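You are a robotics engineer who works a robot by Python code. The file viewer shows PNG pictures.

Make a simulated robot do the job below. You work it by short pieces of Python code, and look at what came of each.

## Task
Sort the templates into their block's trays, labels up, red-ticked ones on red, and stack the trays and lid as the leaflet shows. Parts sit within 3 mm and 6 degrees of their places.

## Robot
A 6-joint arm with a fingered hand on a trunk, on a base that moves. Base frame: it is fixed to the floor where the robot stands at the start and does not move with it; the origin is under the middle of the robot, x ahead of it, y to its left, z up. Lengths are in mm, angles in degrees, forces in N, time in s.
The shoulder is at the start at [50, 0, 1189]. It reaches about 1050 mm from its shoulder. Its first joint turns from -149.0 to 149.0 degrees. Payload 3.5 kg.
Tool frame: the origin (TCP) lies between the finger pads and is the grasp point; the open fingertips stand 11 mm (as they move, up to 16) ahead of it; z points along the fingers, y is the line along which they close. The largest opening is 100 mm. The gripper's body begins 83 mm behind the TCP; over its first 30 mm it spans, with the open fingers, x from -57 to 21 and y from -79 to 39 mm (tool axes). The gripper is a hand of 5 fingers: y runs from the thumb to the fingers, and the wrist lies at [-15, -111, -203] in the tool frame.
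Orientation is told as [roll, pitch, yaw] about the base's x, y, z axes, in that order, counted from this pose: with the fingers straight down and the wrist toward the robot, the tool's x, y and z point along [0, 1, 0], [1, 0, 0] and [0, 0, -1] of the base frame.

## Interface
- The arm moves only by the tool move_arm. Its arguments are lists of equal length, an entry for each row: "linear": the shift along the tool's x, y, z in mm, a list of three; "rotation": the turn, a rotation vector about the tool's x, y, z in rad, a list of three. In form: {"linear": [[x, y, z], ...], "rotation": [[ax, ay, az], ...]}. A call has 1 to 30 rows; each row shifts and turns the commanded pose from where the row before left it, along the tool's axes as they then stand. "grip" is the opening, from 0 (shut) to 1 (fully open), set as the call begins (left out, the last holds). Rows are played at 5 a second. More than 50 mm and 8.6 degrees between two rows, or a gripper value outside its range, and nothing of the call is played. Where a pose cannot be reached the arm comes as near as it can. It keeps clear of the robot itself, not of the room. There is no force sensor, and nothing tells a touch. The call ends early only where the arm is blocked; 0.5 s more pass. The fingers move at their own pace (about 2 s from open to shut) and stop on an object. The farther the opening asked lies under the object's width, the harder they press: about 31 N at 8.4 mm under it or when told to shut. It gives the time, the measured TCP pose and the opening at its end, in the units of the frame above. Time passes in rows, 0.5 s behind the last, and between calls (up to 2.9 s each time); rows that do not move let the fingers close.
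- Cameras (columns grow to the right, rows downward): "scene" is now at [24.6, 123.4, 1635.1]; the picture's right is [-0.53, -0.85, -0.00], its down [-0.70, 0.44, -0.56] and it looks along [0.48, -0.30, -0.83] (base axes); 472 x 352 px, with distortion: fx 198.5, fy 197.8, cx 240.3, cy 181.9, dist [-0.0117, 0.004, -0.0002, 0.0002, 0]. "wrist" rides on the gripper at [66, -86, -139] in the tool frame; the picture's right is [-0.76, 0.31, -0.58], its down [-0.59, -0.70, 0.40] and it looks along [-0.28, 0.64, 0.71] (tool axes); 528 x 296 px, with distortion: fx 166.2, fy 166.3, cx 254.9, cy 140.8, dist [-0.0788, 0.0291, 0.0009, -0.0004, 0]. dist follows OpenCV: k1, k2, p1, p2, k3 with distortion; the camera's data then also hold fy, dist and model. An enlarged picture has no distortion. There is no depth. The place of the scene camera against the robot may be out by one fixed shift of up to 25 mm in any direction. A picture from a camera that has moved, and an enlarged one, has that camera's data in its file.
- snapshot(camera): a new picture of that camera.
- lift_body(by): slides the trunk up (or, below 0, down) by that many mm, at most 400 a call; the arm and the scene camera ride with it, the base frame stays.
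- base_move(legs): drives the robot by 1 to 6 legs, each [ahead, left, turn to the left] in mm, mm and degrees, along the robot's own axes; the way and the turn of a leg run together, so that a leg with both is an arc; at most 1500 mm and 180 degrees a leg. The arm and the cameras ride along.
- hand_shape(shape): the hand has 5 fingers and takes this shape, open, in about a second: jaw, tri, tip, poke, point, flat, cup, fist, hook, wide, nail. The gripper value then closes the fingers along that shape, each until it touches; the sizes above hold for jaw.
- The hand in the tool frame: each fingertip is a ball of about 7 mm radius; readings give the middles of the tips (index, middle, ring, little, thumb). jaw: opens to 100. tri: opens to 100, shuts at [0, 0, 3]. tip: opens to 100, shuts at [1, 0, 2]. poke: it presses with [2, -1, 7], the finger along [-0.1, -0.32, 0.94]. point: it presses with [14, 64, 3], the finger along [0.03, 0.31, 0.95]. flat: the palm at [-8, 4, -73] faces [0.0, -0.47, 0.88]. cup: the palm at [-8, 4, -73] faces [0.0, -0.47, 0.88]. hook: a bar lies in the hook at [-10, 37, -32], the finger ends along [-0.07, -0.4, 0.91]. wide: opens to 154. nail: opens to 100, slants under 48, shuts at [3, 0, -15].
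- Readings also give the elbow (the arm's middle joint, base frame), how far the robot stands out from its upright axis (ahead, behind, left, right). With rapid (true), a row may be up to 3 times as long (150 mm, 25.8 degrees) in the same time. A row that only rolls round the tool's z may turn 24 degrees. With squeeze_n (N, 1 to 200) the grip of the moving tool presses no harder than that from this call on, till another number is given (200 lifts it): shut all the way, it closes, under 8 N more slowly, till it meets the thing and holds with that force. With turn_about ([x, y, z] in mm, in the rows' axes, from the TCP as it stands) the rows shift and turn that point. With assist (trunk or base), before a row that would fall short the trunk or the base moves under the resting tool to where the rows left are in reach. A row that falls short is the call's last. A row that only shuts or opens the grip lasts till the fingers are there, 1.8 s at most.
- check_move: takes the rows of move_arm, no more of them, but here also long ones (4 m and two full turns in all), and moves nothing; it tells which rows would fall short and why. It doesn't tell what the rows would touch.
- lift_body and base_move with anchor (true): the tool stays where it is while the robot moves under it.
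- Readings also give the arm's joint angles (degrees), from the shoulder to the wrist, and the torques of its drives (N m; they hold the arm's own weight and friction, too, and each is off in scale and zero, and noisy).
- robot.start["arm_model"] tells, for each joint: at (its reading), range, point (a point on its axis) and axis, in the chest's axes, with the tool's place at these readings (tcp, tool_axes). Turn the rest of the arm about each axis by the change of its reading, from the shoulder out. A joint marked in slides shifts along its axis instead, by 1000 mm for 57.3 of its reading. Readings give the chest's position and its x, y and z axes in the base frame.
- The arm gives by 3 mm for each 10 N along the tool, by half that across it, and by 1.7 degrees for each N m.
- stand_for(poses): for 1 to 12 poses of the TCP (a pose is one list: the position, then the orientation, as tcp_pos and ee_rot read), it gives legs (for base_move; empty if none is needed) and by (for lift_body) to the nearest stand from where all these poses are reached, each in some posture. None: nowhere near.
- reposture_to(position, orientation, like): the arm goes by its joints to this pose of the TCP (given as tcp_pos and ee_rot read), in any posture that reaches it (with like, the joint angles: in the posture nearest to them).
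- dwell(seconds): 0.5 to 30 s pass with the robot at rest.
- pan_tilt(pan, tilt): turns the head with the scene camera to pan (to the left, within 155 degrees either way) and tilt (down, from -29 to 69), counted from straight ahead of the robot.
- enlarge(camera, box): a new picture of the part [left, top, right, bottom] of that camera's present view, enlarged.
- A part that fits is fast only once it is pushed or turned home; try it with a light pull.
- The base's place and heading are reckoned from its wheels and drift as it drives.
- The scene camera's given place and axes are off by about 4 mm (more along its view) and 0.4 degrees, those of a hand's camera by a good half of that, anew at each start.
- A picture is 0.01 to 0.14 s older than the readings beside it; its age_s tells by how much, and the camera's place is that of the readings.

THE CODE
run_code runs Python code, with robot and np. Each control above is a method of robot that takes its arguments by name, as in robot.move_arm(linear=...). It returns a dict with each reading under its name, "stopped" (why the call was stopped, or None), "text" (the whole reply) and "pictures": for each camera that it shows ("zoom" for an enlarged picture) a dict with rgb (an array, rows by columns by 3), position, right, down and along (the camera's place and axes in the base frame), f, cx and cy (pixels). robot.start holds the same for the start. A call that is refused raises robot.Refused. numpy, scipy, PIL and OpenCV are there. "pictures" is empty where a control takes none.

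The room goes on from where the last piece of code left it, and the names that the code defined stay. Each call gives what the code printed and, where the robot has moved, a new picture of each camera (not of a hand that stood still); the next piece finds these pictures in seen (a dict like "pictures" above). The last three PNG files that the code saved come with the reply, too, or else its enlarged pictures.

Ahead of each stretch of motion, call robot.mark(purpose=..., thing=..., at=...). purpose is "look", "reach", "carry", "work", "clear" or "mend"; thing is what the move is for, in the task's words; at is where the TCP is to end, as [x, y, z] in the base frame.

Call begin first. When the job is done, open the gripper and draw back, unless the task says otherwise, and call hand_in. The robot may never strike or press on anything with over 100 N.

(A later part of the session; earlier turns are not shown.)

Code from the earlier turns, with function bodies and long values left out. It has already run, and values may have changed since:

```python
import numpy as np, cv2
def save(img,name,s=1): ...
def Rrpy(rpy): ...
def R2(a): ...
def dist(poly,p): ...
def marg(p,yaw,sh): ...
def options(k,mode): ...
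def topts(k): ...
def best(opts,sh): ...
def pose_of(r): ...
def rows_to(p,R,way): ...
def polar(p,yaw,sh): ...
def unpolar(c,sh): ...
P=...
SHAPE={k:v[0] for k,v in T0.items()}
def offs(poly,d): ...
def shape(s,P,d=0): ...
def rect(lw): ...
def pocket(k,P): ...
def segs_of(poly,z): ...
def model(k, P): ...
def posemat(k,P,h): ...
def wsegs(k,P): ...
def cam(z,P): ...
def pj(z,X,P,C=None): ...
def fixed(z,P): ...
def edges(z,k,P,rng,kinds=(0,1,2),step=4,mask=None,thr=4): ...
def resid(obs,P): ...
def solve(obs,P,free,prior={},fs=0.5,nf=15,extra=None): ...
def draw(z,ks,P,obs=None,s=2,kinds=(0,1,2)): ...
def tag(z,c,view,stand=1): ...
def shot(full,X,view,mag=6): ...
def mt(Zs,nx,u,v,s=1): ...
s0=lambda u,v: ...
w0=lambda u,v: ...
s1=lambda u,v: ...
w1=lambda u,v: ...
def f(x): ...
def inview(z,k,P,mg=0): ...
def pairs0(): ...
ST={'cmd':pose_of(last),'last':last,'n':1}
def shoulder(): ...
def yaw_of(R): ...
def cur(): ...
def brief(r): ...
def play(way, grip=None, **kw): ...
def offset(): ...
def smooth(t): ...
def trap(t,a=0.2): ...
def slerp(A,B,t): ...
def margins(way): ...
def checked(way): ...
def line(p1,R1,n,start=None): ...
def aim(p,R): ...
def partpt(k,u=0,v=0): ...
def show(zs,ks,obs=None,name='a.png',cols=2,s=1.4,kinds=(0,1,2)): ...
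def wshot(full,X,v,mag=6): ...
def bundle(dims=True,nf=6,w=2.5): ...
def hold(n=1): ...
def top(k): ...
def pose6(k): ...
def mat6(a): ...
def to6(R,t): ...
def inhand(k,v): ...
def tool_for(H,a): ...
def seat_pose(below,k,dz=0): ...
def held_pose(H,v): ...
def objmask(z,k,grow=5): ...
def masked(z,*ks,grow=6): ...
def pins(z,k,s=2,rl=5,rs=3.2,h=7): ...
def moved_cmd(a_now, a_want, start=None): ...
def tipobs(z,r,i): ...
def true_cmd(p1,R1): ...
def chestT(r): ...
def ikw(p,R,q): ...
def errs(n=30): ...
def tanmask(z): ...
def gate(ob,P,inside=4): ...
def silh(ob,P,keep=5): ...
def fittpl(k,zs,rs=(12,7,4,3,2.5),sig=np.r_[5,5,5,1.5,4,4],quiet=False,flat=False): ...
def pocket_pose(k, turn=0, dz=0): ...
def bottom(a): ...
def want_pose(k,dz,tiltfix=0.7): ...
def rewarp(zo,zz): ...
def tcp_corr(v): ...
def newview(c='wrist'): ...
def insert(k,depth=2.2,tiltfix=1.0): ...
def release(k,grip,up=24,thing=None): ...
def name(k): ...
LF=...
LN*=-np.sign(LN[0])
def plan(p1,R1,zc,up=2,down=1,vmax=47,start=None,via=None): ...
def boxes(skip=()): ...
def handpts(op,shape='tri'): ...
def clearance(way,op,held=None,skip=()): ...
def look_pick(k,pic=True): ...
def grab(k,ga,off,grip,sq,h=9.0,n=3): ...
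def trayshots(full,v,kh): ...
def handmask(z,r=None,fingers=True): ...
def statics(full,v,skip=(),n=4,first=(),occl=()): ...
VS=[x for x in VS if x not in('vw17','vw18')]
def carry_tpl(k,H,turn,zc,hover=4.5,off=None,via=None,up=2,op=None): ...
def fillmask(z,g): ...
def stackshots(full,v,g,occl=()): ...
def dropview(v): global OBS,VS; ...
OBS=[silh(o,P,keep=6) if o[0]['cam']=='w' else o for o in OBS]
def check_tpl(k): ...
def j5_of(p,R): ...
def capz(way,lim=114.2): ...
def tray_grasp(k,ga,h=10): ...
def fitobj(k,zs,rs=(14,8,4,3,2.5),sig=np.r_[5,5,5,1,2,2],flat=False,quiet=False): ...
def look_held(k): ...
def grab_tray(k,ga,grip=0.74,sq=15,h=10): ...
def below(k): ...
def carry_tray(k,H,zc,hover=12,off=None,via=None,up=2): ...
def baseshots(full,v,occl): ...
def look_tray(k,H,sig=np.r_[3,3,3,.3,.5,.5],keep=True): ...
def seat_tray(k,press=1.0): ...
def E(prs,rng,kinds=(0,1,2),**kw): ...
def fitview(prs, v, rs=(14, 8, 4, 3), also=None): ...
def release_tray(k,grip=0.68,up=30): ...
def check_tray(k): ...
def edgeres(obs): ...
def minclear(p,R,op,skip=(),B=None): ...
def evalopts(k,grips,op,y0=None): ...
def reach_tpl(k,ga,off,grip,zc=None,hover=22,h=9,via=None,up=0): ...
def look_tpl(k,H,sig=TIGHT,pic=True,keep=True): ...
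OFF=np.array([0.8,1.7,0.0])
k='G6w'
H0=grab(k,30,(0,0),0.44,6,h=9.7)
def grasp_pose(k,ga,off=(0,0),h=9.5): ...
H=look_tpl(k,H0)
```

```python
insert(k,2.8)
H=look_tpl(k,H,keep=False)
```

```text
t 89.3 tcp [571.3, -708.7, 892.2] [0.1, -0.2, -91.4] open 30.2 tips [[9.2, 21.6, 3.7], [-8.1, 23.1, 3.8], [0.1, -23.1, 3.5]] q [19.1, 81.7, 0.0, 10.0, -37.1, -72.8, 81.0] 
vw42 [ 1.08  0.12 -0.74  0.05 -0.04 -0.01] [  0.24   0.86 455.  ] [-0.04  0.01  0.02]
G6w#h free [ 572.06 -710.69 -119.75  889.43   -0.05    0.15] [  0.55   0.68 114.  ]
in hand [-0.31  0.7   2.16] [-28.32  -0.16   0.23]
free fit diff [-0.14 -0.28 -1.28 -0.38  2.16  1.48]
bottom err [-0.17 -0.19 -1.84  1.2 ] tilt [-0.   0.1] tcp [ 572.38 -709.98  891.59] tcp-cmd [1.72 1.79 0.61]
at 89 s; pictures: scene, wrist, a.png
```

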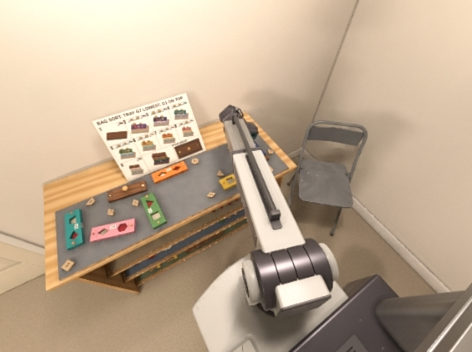

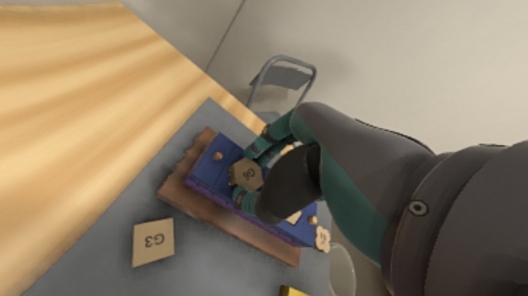

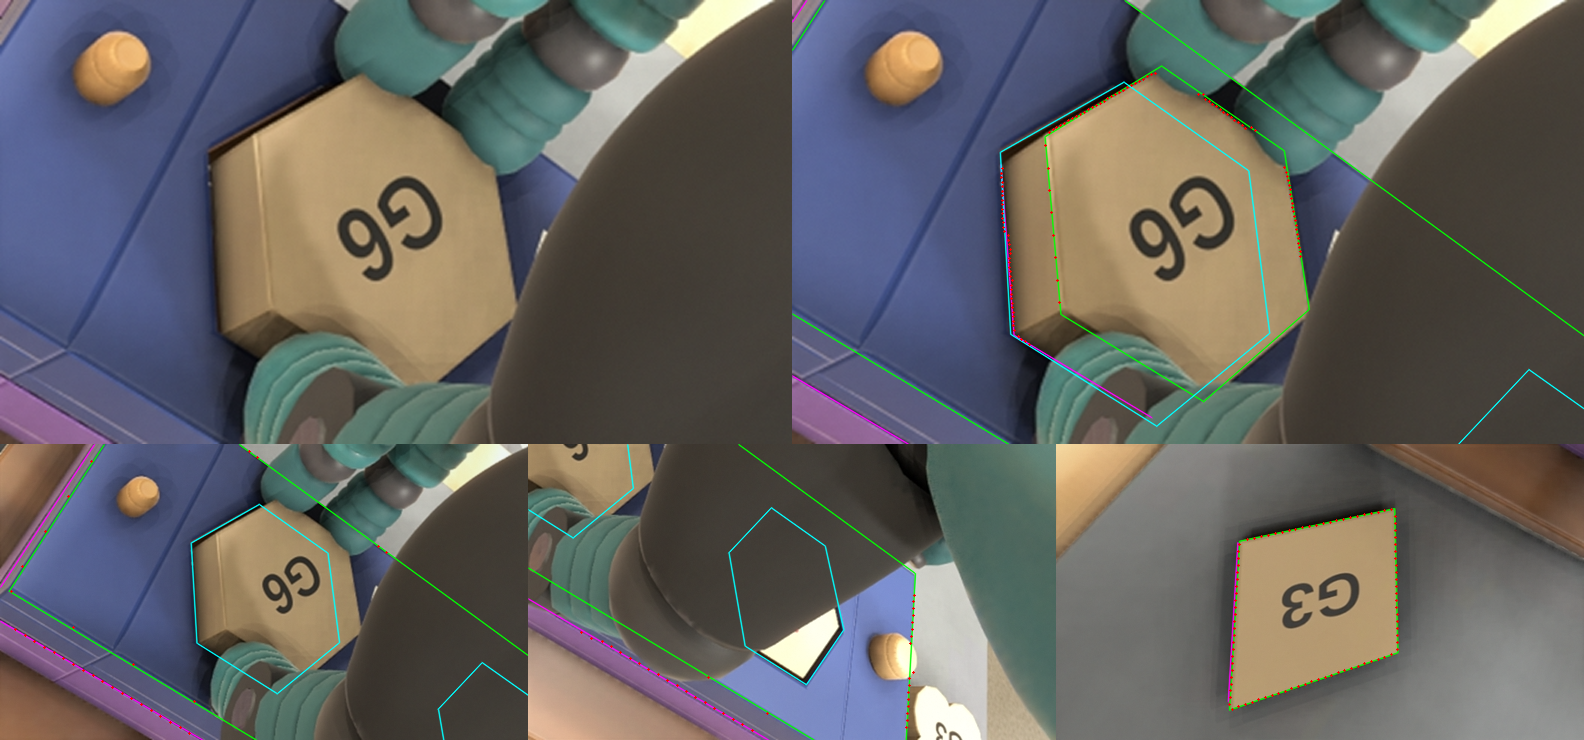

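```python
release(k,0.44)
check_tpl(k)
print(P['kite'],P['okite'],P['trap'],P['otrap'],P['G5r'],P['G5w'],P['G5'])
for ga in(90,-90):
    tgt,Rg=tray_grasp('G5',ga);print(ga,yaw_of(Rg),marg(tgt,yaw_of(Rg),shoulder()),minclear(tgt,Rg,76,('G5',)))
```

```text
t 91.2 tcp [571.7, -709.5, 914.0] [0.1, -0.2, -91.5] open 43.0 tips [[9.2, 29.0, 4.1], [-7.9, 28.7, 3.8], [0.5, -30.5, 3.2]] q [19.1, 83.7, 0.0, 9.9, -36.8, -74.4, 79.7] 
vw43 [ 0.63  0.26 -1.25  0.06 -0.    0.07] [  0.22   0.91 453.  ] [ 0.09  0.12 -0.06]
[19.77387253 19.2        -6.75455735 15.99720317] [1.78612941 0.01184736] [20.92200672 10.89346826 12.07467391] [0.05816627 0.01362476] [ 474.76601702 -792.90172068    5.29130724] [651.94937246  83.82708034 129.1324476 ] [554.87101139 165.26128681  -3.31884495]
90 86.68115504638286 (np.float64(41.22585176192172), np.float64(51.0146039674911)) (32.0, 'G1')
-90 -93.31884495361714 (np.float64(-91.72935878995554), np.float64(-141.25087218339706)) (27.9, 'G1')
at 91 s; pictures: scene, wrist, c.png
```

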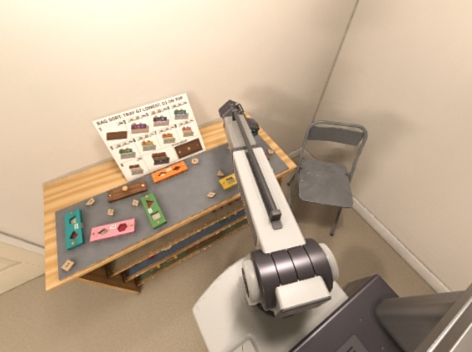

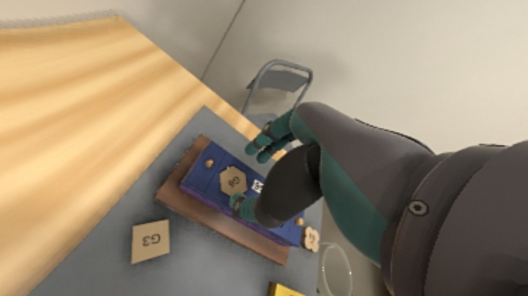

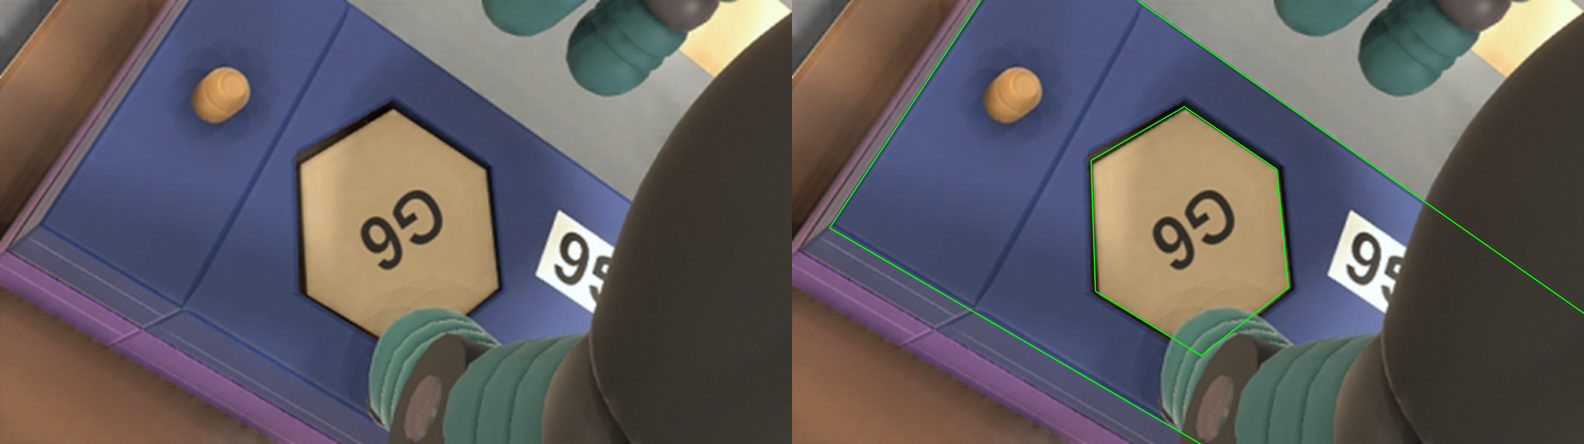

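```python
def tray_grasp(k,ga,h=10): 
    a=P[k];Rg=Rrpy([0,0,a[2]+ga]);return np.r_[a[:2],P['z0'][0]+h+3.6]+Rg@[0,2.0,0],Rg
def reach_tray(k,ga,grip=0.74,zc=None,hover=24,via=None):
    tgt,Rg=tray_grasp(k,ga)
    way=checked(capz(plan(tgt+[0,0,hover]-OFF,Rg,zc=zc or ST['cmd'][0][2]+3,up=0,down=1,via=via)))
    cl=clearance(way,grip*100);assert min(c[0] for c in cl)>6
    robot.mark(purpose='reach',thing='tray '+k,at=tgt.round(1).tolist())
    play(way,grip=grip);look_pick(k)
k='G5';reach_tray(k,90)
```

```text
rows 24 reach 512..764 j5 73.3 rel 71 | every row is in reach
clear . . . . . . . . . . . . . . . . . . . . . . 24G5 16G5
t 97.1 tcp [556.0, 168.4, 868.0] [0.2, 0.0, 86.6] open 72.7 tips [[8.6, 43.8, 3.2], [-7.5, 44.2, 4.3], [0.4, -44.5, 2.9]] q [-35.5, 81.2, 0.0, 16.5, 32.6, -60.3, -62.0] 
vw44 [-1.05  0.45  0.9   0.04 -0.    0.05] [  0.23   0.93 506.  ] 
G5 [554.84 165.31  -3.18] [  0.13   1.   427.  ]
G5 [554.84 165.31  -3.18] moved [-0.03  0.05  0.14] tcp-cmd [-1.06  2.24  0.49]
at 97 s; pictures: scene, wrist, a.png
```

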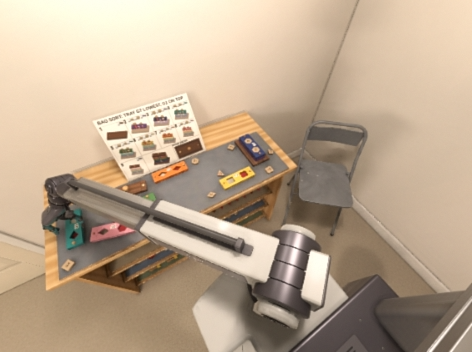

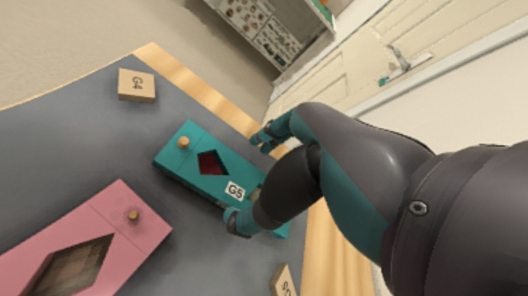

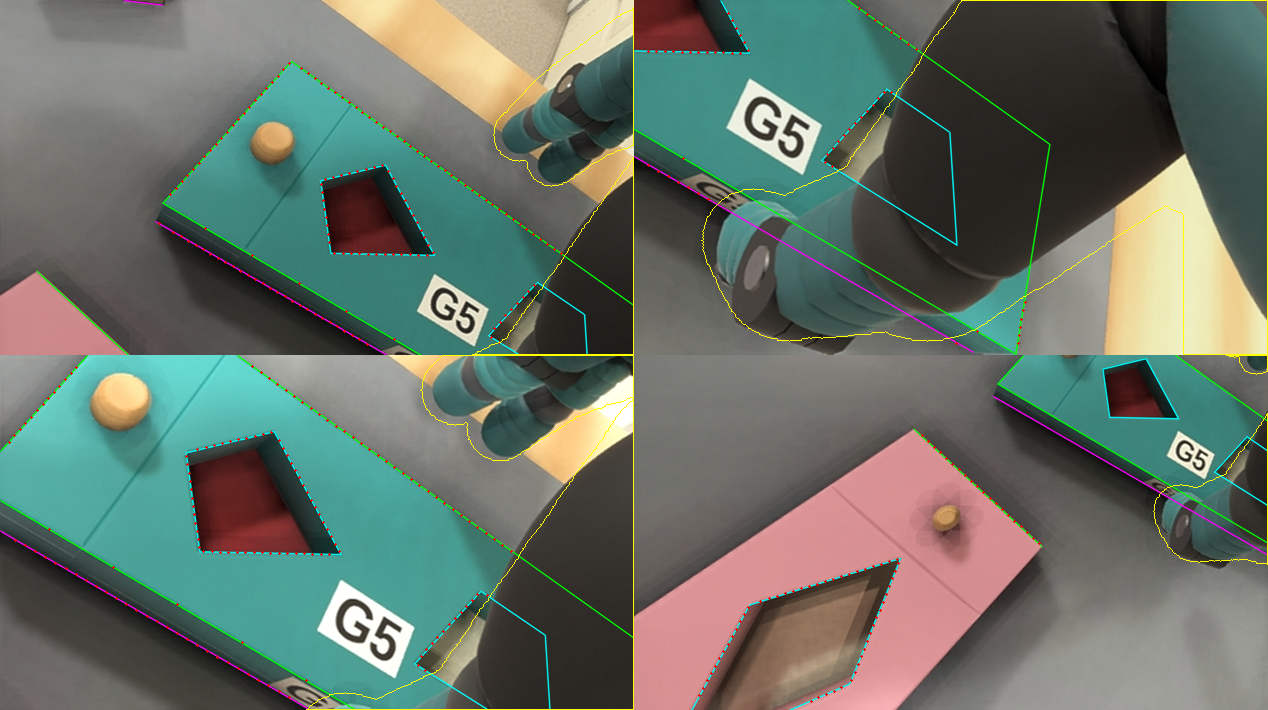

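```python
H0=grab_tray(k,90)
assert 48<ST['last']['opening']<59
def relaxed(H): t=H[1].copy();t[1]=-1.7;t[2]+=0.5;return H[0],t
H0=relaxed(H0)
carry_tray(k,H0,925,off=[0.6,1.8,-0.3],up=3)
H=look_tray(k,H0)
```

```text
t 98.1 tcp [558.4, 167.8, 842.3] [0.0, -0.2, 87.1] open 72.7 tips [[8.6, 43.8, 3.2], [-7.5, 44.2, 4.3], [0.4, -44.5, 2.9]] q [-35.3, 79.4, 0.0, 16.8, 33.8, -58.9, -64.1] 
t 99.6 tcp [558.2, 167.7, 842.3] [0.0, -0.2, 87.1] open 53.4 tips [[7.0, 32.8, 4.0], [-9.1, 31.5, 4.3], [0.0, -35.9, 2.3]] q [-35.3, 79.4, 0.0, 16.8, 33.7, -58.9, -64.1] 
vw45 [-1.15  0.   -1.03  0.01  0.05  0.2 ] [  0.26   1.   157.  ] 
G5#h [554.64 165.2   -3.26 845.59   0.     0.  ] [  0.14   0.99 483.  ]
in hand [ 0.28 -1.71 -2.6 ] [-90.43  -0.     0.27]
G5#f [554.65 165.17  -3.21 845.63  -0.11   0.13] [  0.11   0.99 482.  ]
in hand [ 0.27 -1.74 -2.63] [-90.38   0.12   0.4 ]
moved [-0.2  -0.11 -0.08  0.    0.    0.  ] tcp [555.01 166.91 843.  ]
rows 25 reach 610..766 j5 105.7 rel 126 | every row is in reach
clear 25G5w . . . . . . . . . . . . . . . . . . . . . 18G6#spin 11G6#spin 8G6#spin
yaw 87 -> 89
t 105.7 tcp [534.9, -707.4, 906.8] [0.0, -0.5, 89.2] open 51.0 tips [[9.2, 31.8, 4.4], [-9.1, 31.5, 4.3], [0.9, -35.0, 3.6]] q [35.8, 83.9, 0.0, 15.2, 31.1, -105.2, -122.3] 
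vw46 [ 0.75  0.05 -1.31  0.02  0.    0.  ] [  0.17   0.97 496.  ] 
G5#h [ 534.11 -709.41   -1.56  909.24    0.27    0.01] [  0.13   0.99 484.  ]
in hand [ 0.47 -1.45 -2.55] [-90.8   -0.05   0.17]
bottom err [-1.19  0.44 12.92 -0.54] tilt [0.3 0. ] tcp [ 534.6  -707.94  906.7 ] tcp-cmd [-0.4   1.92  0.17]
at 106 s; pictures: scene, wrist, a.png
```

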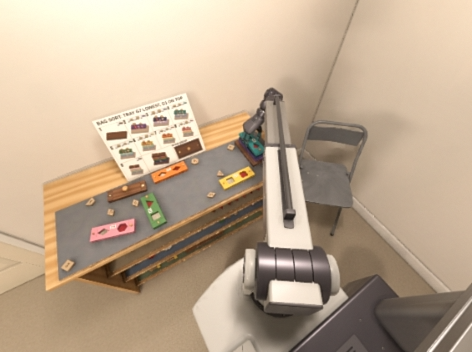

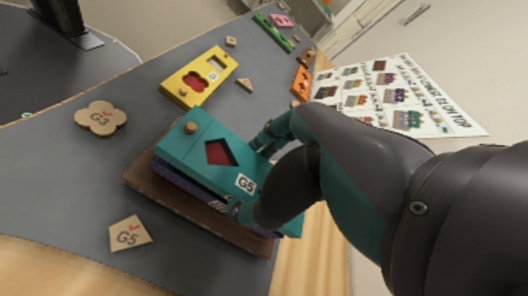

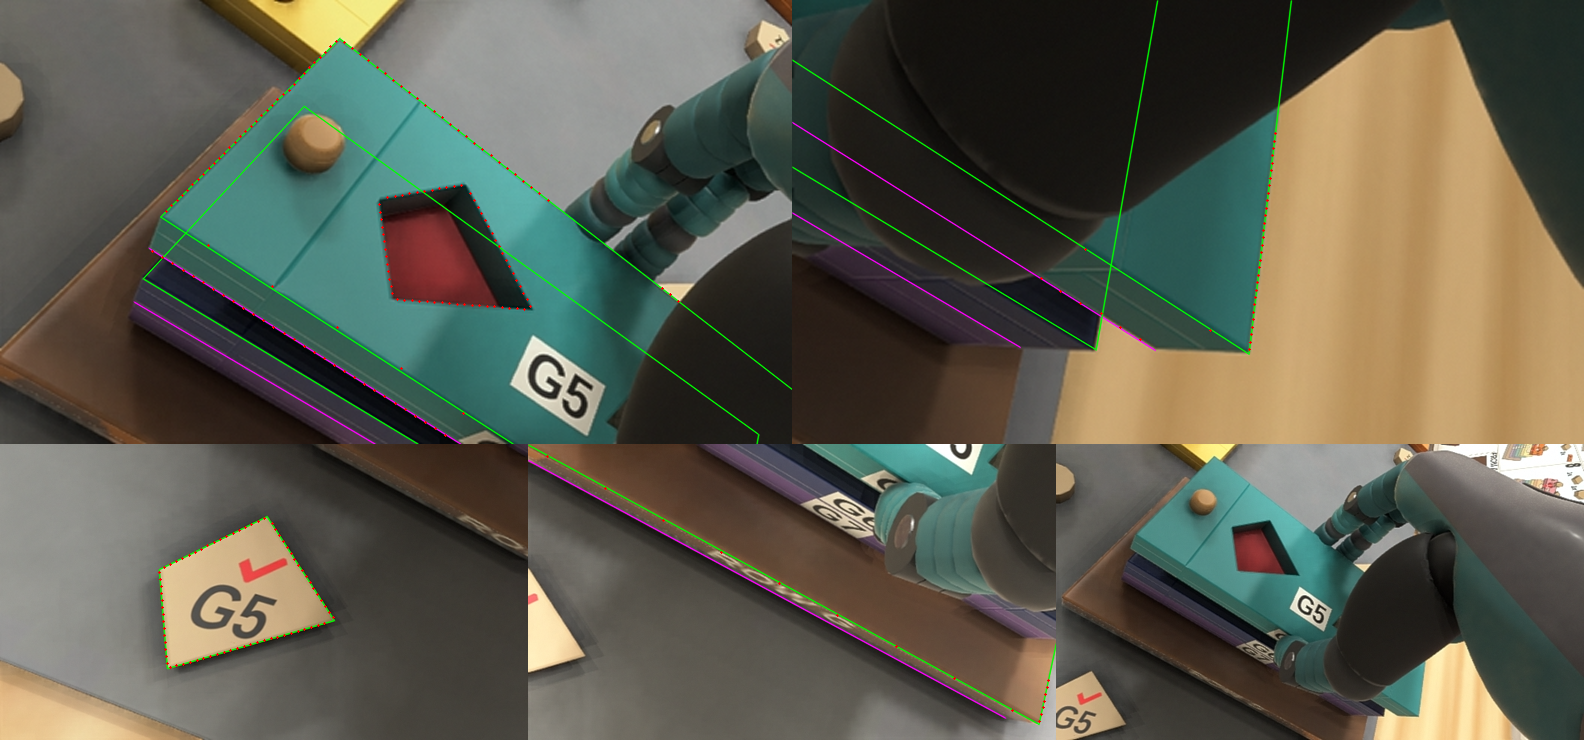

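```python
seat_tray(k,1.3)
H=look_tray(k,H,keep=False)
assert abs(ST['err'][2])<1.0 and np.abs(P[k+'#h'][4:]).max()<0.8
release_tray(k)
check_tray(k)
n58=np.array([np.cos(np.radians(58.9)),np.sin(np.radians(58.9))]);t58=np.array([-n58[1],n58[0]])
KOFF=3.3*t58+(-1.5)*n58
evalopts('G5r',[(58.9,KOFF),(-58.9,KOFF*[1,-1])],33)
```

```text
t 107.0 tcp [536.3, -707.6, 893.5] [0.2, -0.1, 89.7] open 50.9 tips [[9.2, 31.8, 4.4], [-9.1, 31.5, 4.3], [0.9, -35.0, 3.6]] q [35.7, 82.9, 0.0, 15.5, 30.4, -104.5, -123.1] 
vw47 [-1.11 -0.17 -0.74 -0.06  0.08  0.01] [  0.15   0.96 511.  ] 
G5#h [ 535.88 -710.11   -1.13  896.41   -0.07   -0.05] [  0.15   0.99 478.  ]
in hand [ 0.46 -1.29 -2.86] [-90.89  -0.29   0.16]
bottom err [ 0.59 -0.36  0.08 -0.11] tilt [-0.1 -0. ] tcp [ 536.33 -708.82  893.54] tcp-cmd [0.33 1.33 1.23]
t 108.8 tcp [536.0, -708.0, 922.6] [0.2, 0.0, 89.7] open 69.2 tips [[8.7, 40.7, 4.0], [-8.8, 41.3, 4.4], [0.4, -41.9, 3.5]] q [35.6, 85.2, 0.0, 15.2, 30.7, -106.3, -121.9] 
vw48 [ 0.26 -0.25 -0.32 -0.12 -0.    0.05] [  0.14   0.97 498.  ] 
G5#s [ 535.89 -710.04   -1.1   896.42    0.      0.  ] [  0.18   0.98 707.  ]
G5#f [ 535.9  -709.99   -1.06  896.32   -0.1     0.11] [  0.15   0.98 708.  ]
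off base [ 0.94 -0.45  0.44]
G5r ga 58.9 yaw 64 rel 111 m 90 (1.4, 'base') | turn 0 yaw 58 clr 16.4
G5r ga -58.9 yaw -54 rel -17 m 89 (2.5, 'base') | turn 0 yaw -60 clr 16.4
at 109 s; pictures: scene, wrist, a.png, c.png
```

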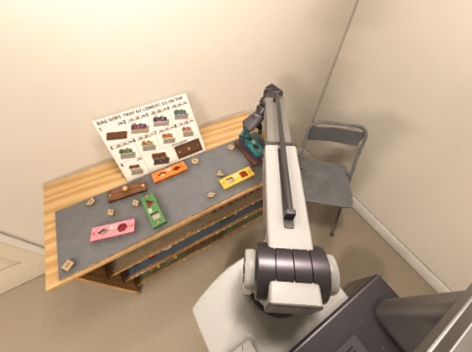

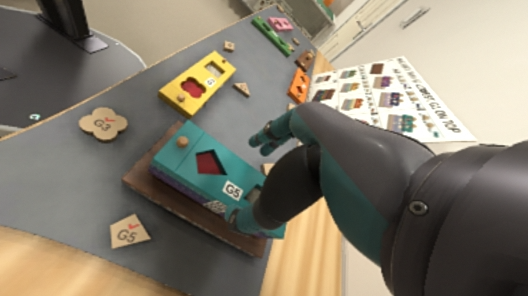

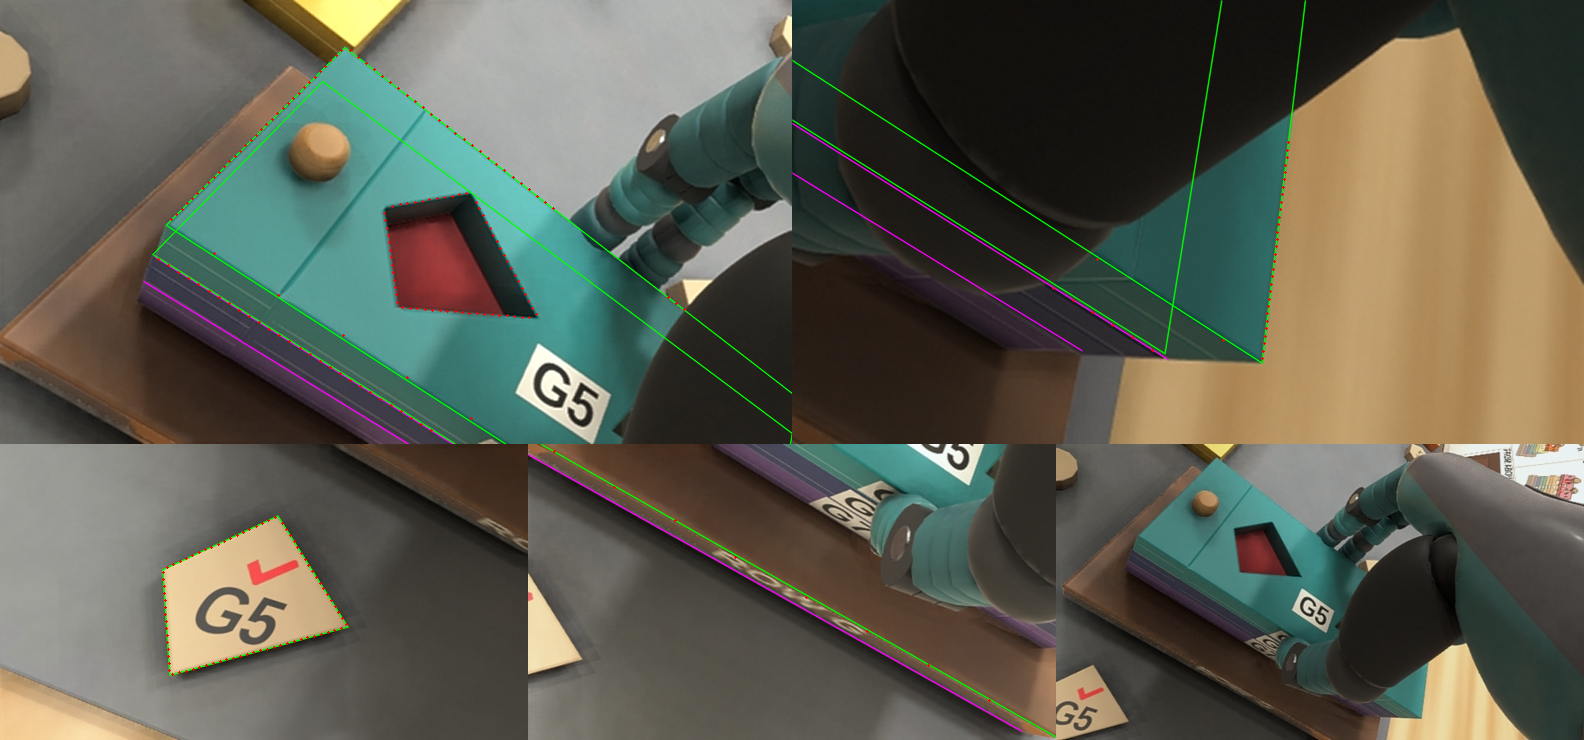

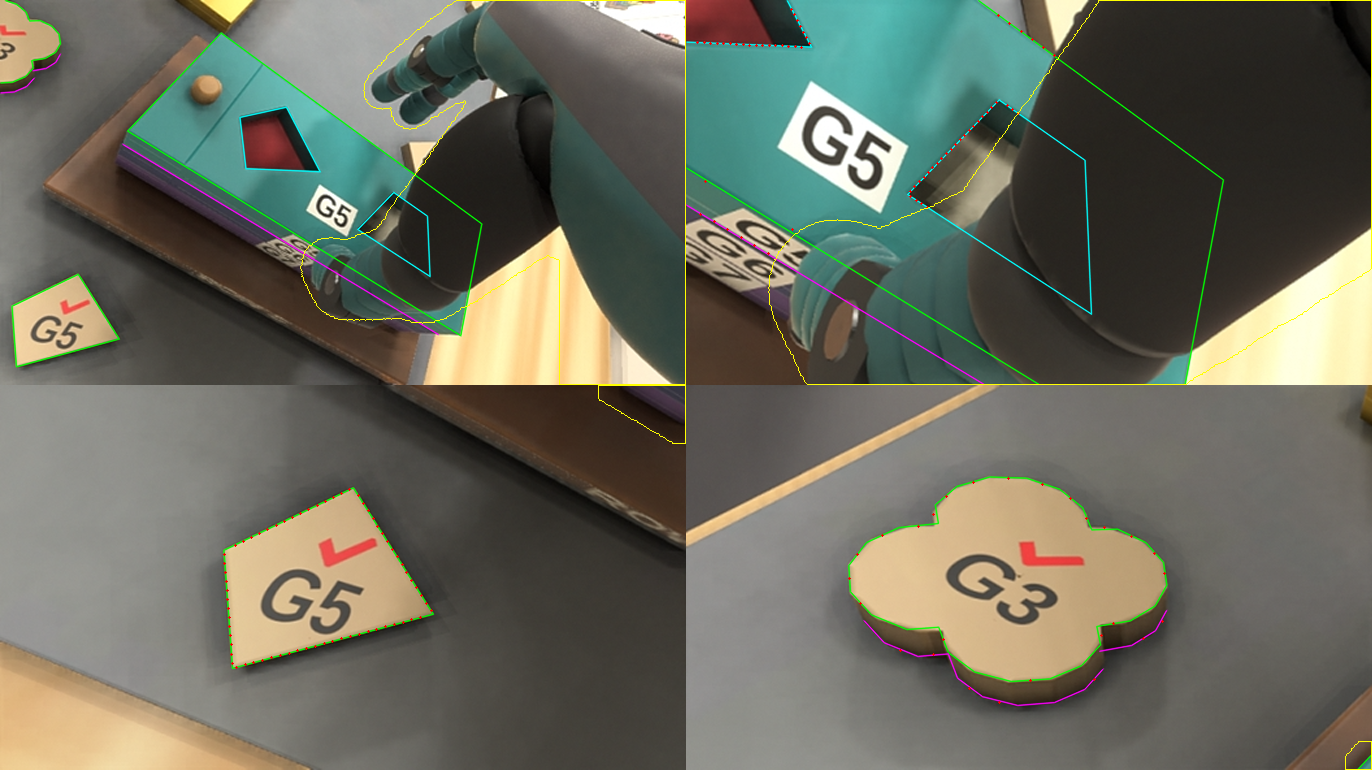

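```python
KOFF=3.3*t58-3.2*n58
evalopts('G5r',[(58.9,KOFF)],32)
k='G5r';reach_tpl(k,58.9,KOFF,0.32,hover=27,h=9.5)
```

```text
G5r ga 58.9 yaw 64 rel 111 m 89 (3.4, 'base') | turn 0 yaw 58 clr 16.7
rows 6 reach 715..740 j5 105.8 rel 124 | every row is in reach
clear 18G5#s 18G5#s 15G5#s -1G5#s -0G5#s -0G5#s
Traceback (most recent call last):
  File "code73", line 3, in <module>
    k='G5r';reach_tpl(k,58.9,KOFF,0.32,hover=27,h=9.5)
            ~~~~~~~~~^^^^^^^^^^^^^^^^^^^^^^^^^^^^^^^^^
  File "code61", line 15, in reach_tpl
    cl=clearance(way,max(grip*100,ST['last']['opening']));assert min(c[0] for c in cl)>6
                                                                 ^^^^^^^^^^^^^^^^^^^^^^^
AssertionError
at 109 s; pictures: scene, wrist
```

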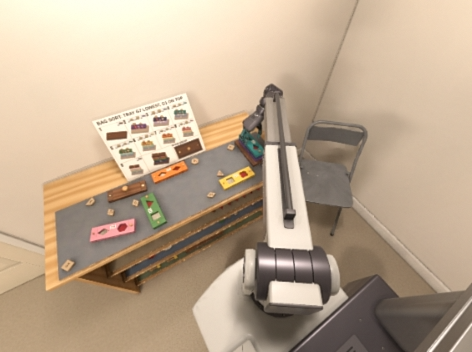

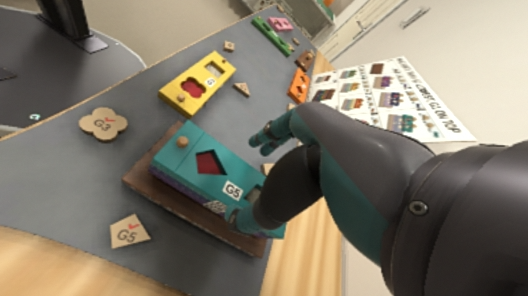

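```python
def clearance(way,op,held=None,skip=(),op0=None):
    B=boxes(skip);out=[];prev=ST['cmd']
    for i,(p,R) in enumerate(way):
        o=op if op0 is None else (max(op,op0-8*i) if op0>op else op)
        X,r=handpts(o)
        if held:
            k,Hh=held;S,K,h=model(k,P);b=S[K==1];b=np.concatenate([b[:,0]+(b[:,1]-b[:,0])*t for t in np.arange(0,1,0.5 if k in SHAPE else 0.1)])
            X=np.vstack([X,b@Hh[0].T+Hh[1]]);r=np.r_[r,np.zeros(len(b))]
        m=(99,'')
        for t in(0.5,1):
            W=X@slerp(prev[1],R,t).T+prev[0]+(p-prev[0])*t+OFF
            d=((W-LF[0])@LN-r)[(W[:,1]<LF[0][1]+40)&(W[:,1]>LF[1][1]-40)]
            if len(d): m=min(m,(d.min(),'leaflet'))
            for kk,poly,zt in B:
                for w,rr in zip(W,r):
                    if w[2]-rr>zt+30 or np.abs(poly-w[:2]).min(0).max()>140: continue
                    m=min(m,(np.hypot(max(dist(poly,w),0),max(w[2]-zt,0))-rr,kk))
        out.append(m);prev=(p,R)
    print('clear',' '.join('%.0f%s'%(d,k) if d<25 else '.' for d,k in out));return out
def reach_tpl(k,ga,off,grip,zc=None,hover=22,h=9.5,via=None,up=0,down=1,minc=6):
    tgt,Rg=grasp_pose(k,ga,off,h)
    way=checked(capz(plan(tgt+[0,0,hover]-OFF,Rg,zc=zc or ST['cmd'][0][2]+3,up=up,down=down,via=via)))
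    cl=clearance(way,grip*100,op0=ST['last']['opening']);assert min(c[0] for c in cl)>minc
    robot.mark(purpose='reach',thing=name(k),at=tgt.round(1).tolist())
    play(way,grip=grip);look_pick(k)
reach_tpl(k,58.9,KOFF,0.32,hover=27,down=3)
```

```text
rows 8 reach 713..740 j5 105.8 rel 124 | every row is in reach
clear 18G5#s 18G5#s 17G5#s 13G5#s 18G5#s 18G5#s 17G5#s 14base
t 110.8 tcp [469.2, -793.9, 871.1] [0.3, -0.1, 64.5] open 31.3 tips [[9.0, 22.5, 3.7], [-8.8, 22.8, 3.3], [0.4, -22.9, 2.6]] q [46.5, 80.8, 0.0, 13.7, 34.3, -95.0, -112.0] 
vw49 [-0.1   0.09  0.36 -0.02  0.03  0.07] [  0.16   0.97 497.  ] 
G5r [ 474.75 -792.89    5.29] moved [-0.02  0.01 -0.  ] tcp-cmd [-0.8   0.84  0.55]
at 111 s; pictures: scene, wrist, a.png
```

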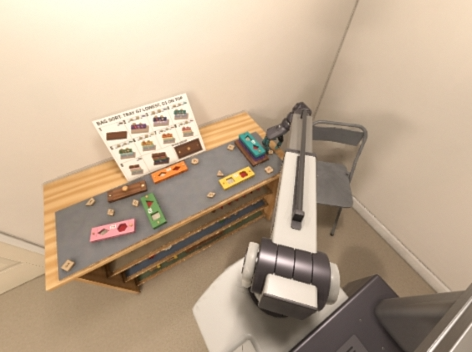

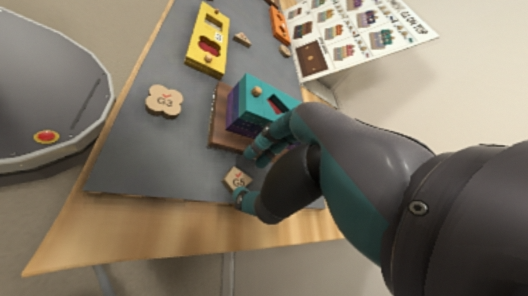

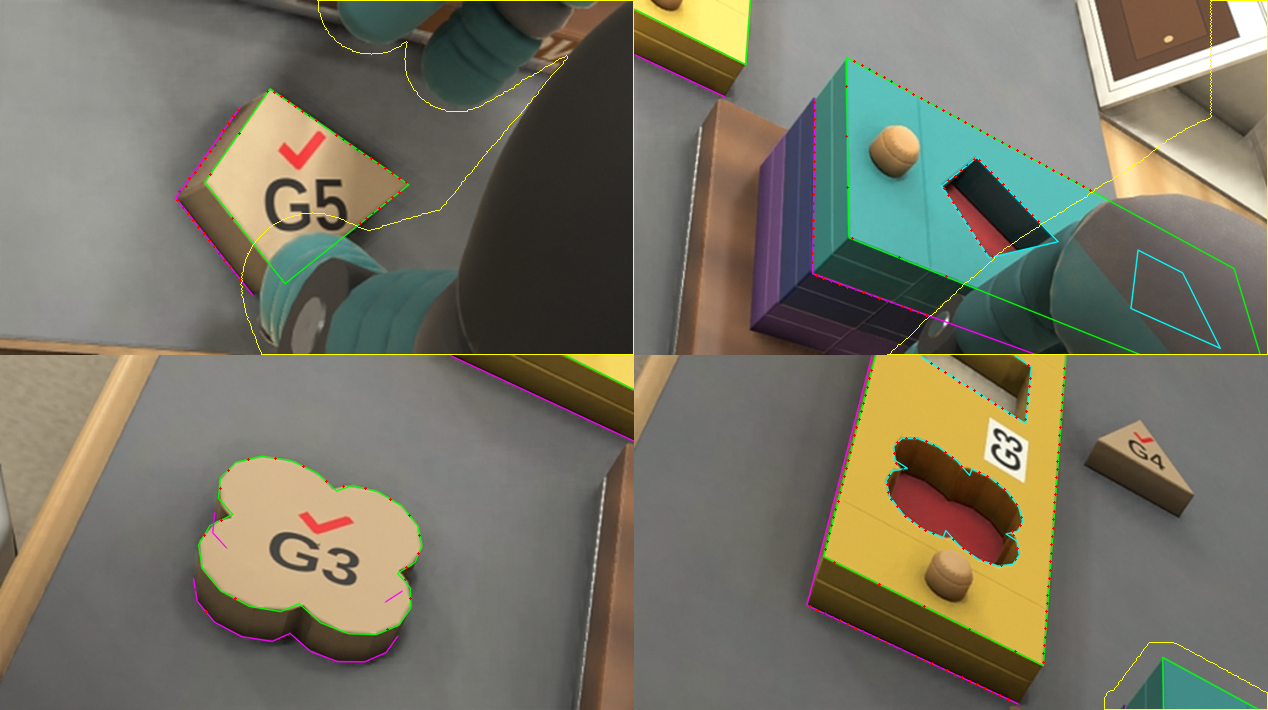

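```python
H0=grab(k,58.9,KOFF,None,6,h=9.5,n=4)
```

```text
t 112.0 tcp [472.1, -792.5, 843.0] [-0.2, -0.1, 64.0] open 32.1 tips [[9.0, 22.5, 3.7], [-8.8, 22.8, 3.3], [-0.2, -23.6, 2.9]] q [46.4, 78.6, 0.0, 13.9, 34.6, -92.5, -113.0] 
vw50 [-0.11 -0.07  0.03  0.03  0.09 -0.06] [  0.18   0.98 260.  ] 
grasp err [ 0.47  1.04 -0.23]
t 113.1 tcp [472.1, -792.7, 843.3] [-0.2, -0.1, 64.0] open 23.4 tips [[8.1, 16.7, 4.1], [-8.4, 17.5, 2.8], [1.6, -17.5, 2.2]] q [46.4, 78.6, 0.0, 13.8, 34.6, -92.5, -113.0] 
vw51 [-0.07 -0.    0.15  0.01  0.11 -0.07] [  0.17   0.98 285.  ] 
G5r#h flat [ 473.82 -791.96    6.47  840.54    0.      0.  ] [ 0.58  0.64 50.  ]
in hand [-2.    2.03  2.3 ] [-57.45   0.18   0.11]
G5r#f free [ 473.98 -791.39    7.23  840.05   -2.07    1.55] [ 0.42  0.7  50.  ]
moved [-0.92  0.93  1.18  0.    0.    0.  ] tcp [ 471.13 -792.91  842.83]
at 113 s; pictures: scene, wrist, a.png
```

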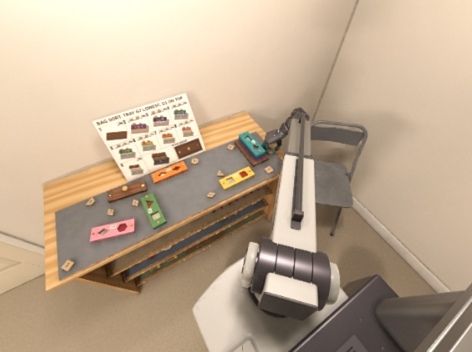

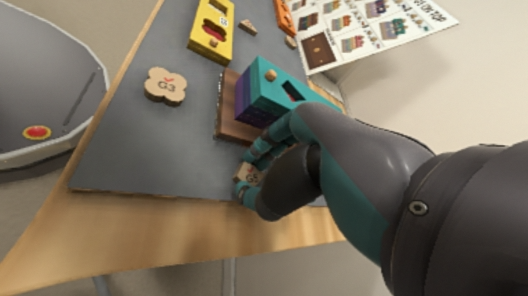

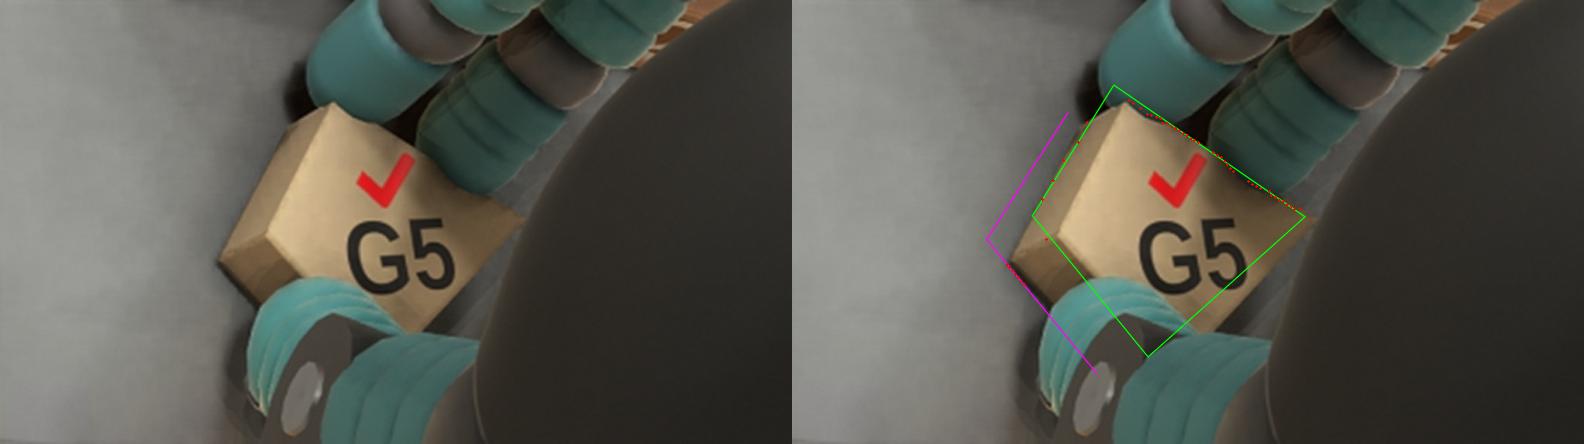

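```python
def coarse(kh,z,span=5,aspan=12):
    if 'tan' not in z: z['tan']=tanmask(z)
    tan=cv2.morphologyEx(z['tan'].astype(np.uint8),cv2.MORPH_CLOSE,np.ones((17,17),np.uint8))[::2,::2]>0
    a=cv2.GaussianBlur(z['rgb'],(0,0),1).astype(int)[::2,::2];teal=(a[...,1]>a[...,0]+12)
    free=~(z['tmask'][::2,::2]|teal);a0=P[kh].copy();best=(-1e9,None);C=cam(z,P);S,K,h=model(kh.split('#')[0],P);V=np.vstack([S[K==0][:,0],S[K==1][:,0]])
    near=cv2.dilate(objmask(z,kh,1)[::2,::2].astype(np.uint8),np.ones((45,45),np.uint8))>0
    W=np.where(tan&near,1.,-1.)*free
    def sc(a):
        R,t=mat6(a);u=pj(z,V@R.T+t,P,C)/2;m=np.zeros(tan.shape,np.uint8);cv2.fillConvexPoly(m,cv2.convexHull(np.round(u*8).astype(np.int32)),1,8,3);return (W*m).sum()
    for st_,sp,ast,asp in((1,span,4,aspan),(0.33,1,1,3)):
        c=a0 if best[1] is None else best[1]
        for dx in np.arange(-sp,sp+.01,st_):
            for dy in np.arange(-sp,sp+.01,st_):
                for da in np.arange(-asp,asp+.01,ast):
                    a=c+[dx,dy,da,0,0,0];s=sc(a)
                    if s>best[0]: best=(s,a)
    P[kh]=best[1];print('coarse',(best[1]-a0)[:3].round(1))
def look_held(k):
    full,v=newview();st=statics(full,v,skip=(k,),n=4,occl=(k,));ob=fitview(st,v,rs=(10,5,3));VS.append(v);OBS.extend(ob)
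    kh=k+'#h';P[kh]=pose6(k)
    if k in SHAPE:
        zs=[wshot(full,partpt(kh),v,6)];zs[0]['tmask']=handmask(zs[0],fingers=False);coarse(kh,zs[0])
        o2=fittpl(kh,zs,rs=(5,4,3),flat=True);Hh=inhand(kh,v)
        P[k+'#f']=P[kh].copy();fittpl(k+'#f',zs,rs=(4,3))
        save(np.hstack([cv2.resize(zs[0]['rgb'],None,fx=1.5,fy=1.5,interpolation=cv2.INTER_CUBIC),draw(zs[0],[kh],P,o2,s=1.5)]),'a.png')
    else:
        zs=trayshots(full,v,kh);o2=fitobj(kh,zs,flat=True);Hh=inhand(kh,v);show(zs,[kh],o2,s=1.2)
        P[k+'#f']=P[kh].copy();fitobj(k+'#f',zs,rs=(4,3));ST['Hf']=inhand(k+'#f',v)
    ST['gz']=zs;print('moved',(P[kh]-pose6(k)).round(2),'tcp',tcp_corr(v)[0].round(2));return Hh
H0=look_held(k)
```

```text
vw52 [-0.06  0.01  0.14  0.01  0.1  -0.06] [  0.18   0.98 286.  ] 
coarse [ 2. -0.  4.]
G5r#h flat [ 476.75 -793.09    8.96  840.54    0.      0.  ] [ 0.47  0.7  77.  ]
in hand [-5.12  2.29  2.3 ] [-54.97   0.18   0.11]
G5r#f free [ 477.19 -792.34    8.58  839.9    -3.98    0.9 ] [ 0.22  0.86 76.  ]
moved [ 2.   -0.2   3.67  0.    0.    0.  ] tcp [ 471.14 -792.89  842.82]
at 113 s; pictures: a.png
```

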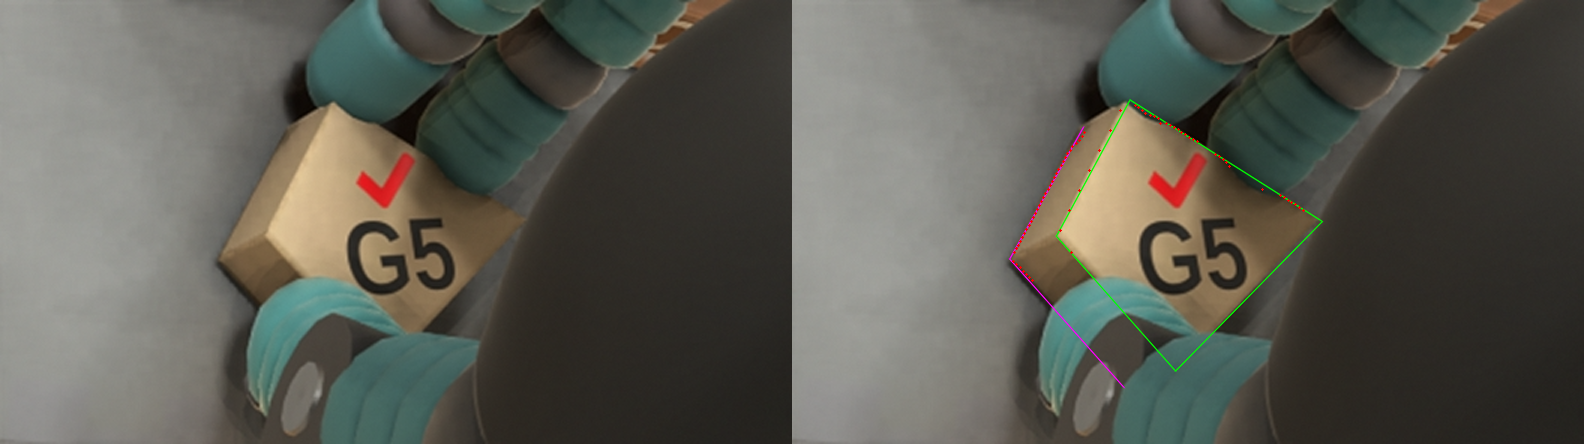

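```python
def fittpl(k,zs,rs=(12,7,4,3,2.5),sig=np.r_[5,5,5,1.5,4,4],quiet=False,flat=False):
    m=P[k].copy()
    for rng in rs:
        obs=[gate(edges(z,k,P,rng,kinds=(0,) if rng>5 else (0,1),step=3,mask=z.get('tmask') if rng>4 else None),P) for z in zs]
        if rng<5: obs=[silh(o,P,3) for o in obs]
        r=solve(obs,P,[k if rng<6 and not flat else (k,[0,1,2])],prior={k:(m,sig[:len(m)])},fs=max(0.4,rng/6))
    if not quiet: print(k,'flat' if flat else 'free',P[k].round(2),np.round(r,2))
    return obs
zs=ST['gz'];v=ST['v']
o2=fittpl('G5r#h',zs,rs=(4,3,3),flat=True);H0=inhand('G5r#h',v)
P['G5r#f']=P['G5r#h'].copy();o3=fittpl('G5r#f',zs,rs=(4,3,3));Hf=inhand('G5r#f',v)
save(np.hstack([draw(zs[0],['G5r#h'],P,o2,s=2.5)[100:700,300:1000],draw(zs[0],['G5r#f'],P,o3,s=2.5)[100:700,300:1000]]),'a.png')
```

```text
G5r#h flat [ 476.7  -793.01    8.79  840.54    0.      0.  ] [  0.76   0.58 128.  ]
in hand [-5.04  2.34  2.3 ] [-55.14   0.18   0.11]
G5r#f free [ 476.78 -792.49    8.52  840.69   -5.28    1.7 ] [  0.19   0.87 125.  ]
in hand [-4.88  2.84  2.15] [-55.35  -0.61   5.59]
at 113 s; pictures: a.png
```

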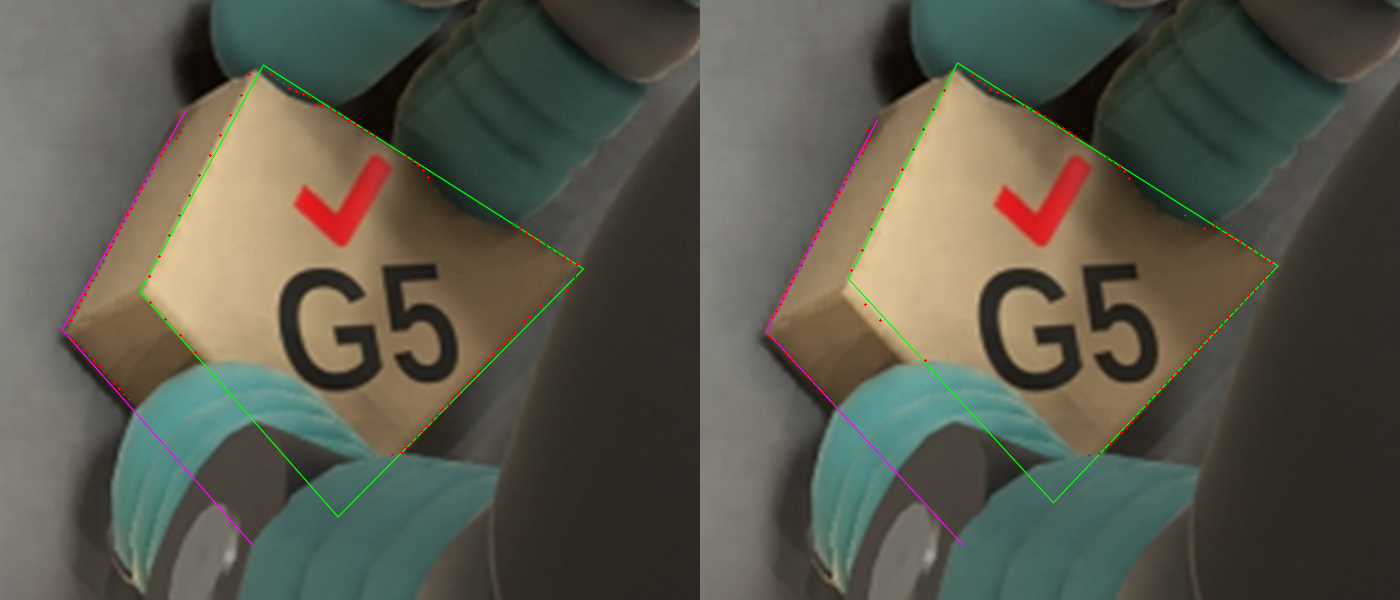

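```python
carry_tpl(k,H0,0,930,up=4,hover=4,off=[0,1.5,0.2])
H=look_tpl(k,H0,sig=np.r_[3,3,3,0.1,0.4,0.4])
```

```text
rows 8 reach 651..719 j5 97.4 rel 111 | every row is in reach
clear 6base 9base 20G5#s . 25G5#s 16G5#s 8G5#s 4G5#s
yaw 64 -> 54
t 115.1 tcp [495.3, -707.2, 914.1] [-0.2, -0.1, 53.8] open 20.8 tips [[8.3, 13.3, 3.5], [-9.3, 16.4, 3.1], [0.0, -16.3, 1.9]] q [40.4, 83.6, 0.0, 9.9, 37.0, -87.3, -97.2] 
vw53 [ 0.01  0.25 -0.89  0.11  0.1   0.08] [  0.21   0.97 683.  ] [-0.11 -0.09 -0.06]
G5r#h free [ 498.28 -710.98   -1.1   910.49   -0.17   -0.32] [  0.42   0.77 100.  ]
in hand [-4.5  -0.52  2.32] [-55.02  -0.26   0.14]
free fit diff [ 0.27  0.04  0.34 -0.69  1.69 -2.87]
bottom err [-2.24 -1.61  3.22  0.06] tilt [-0.2 -0.3] tcp [ 494.94 -707.92  912.81] tcp-cmd [-0.28  1.86 -0.55]
at 115 s; pictures: scene, wrist, a.png
```

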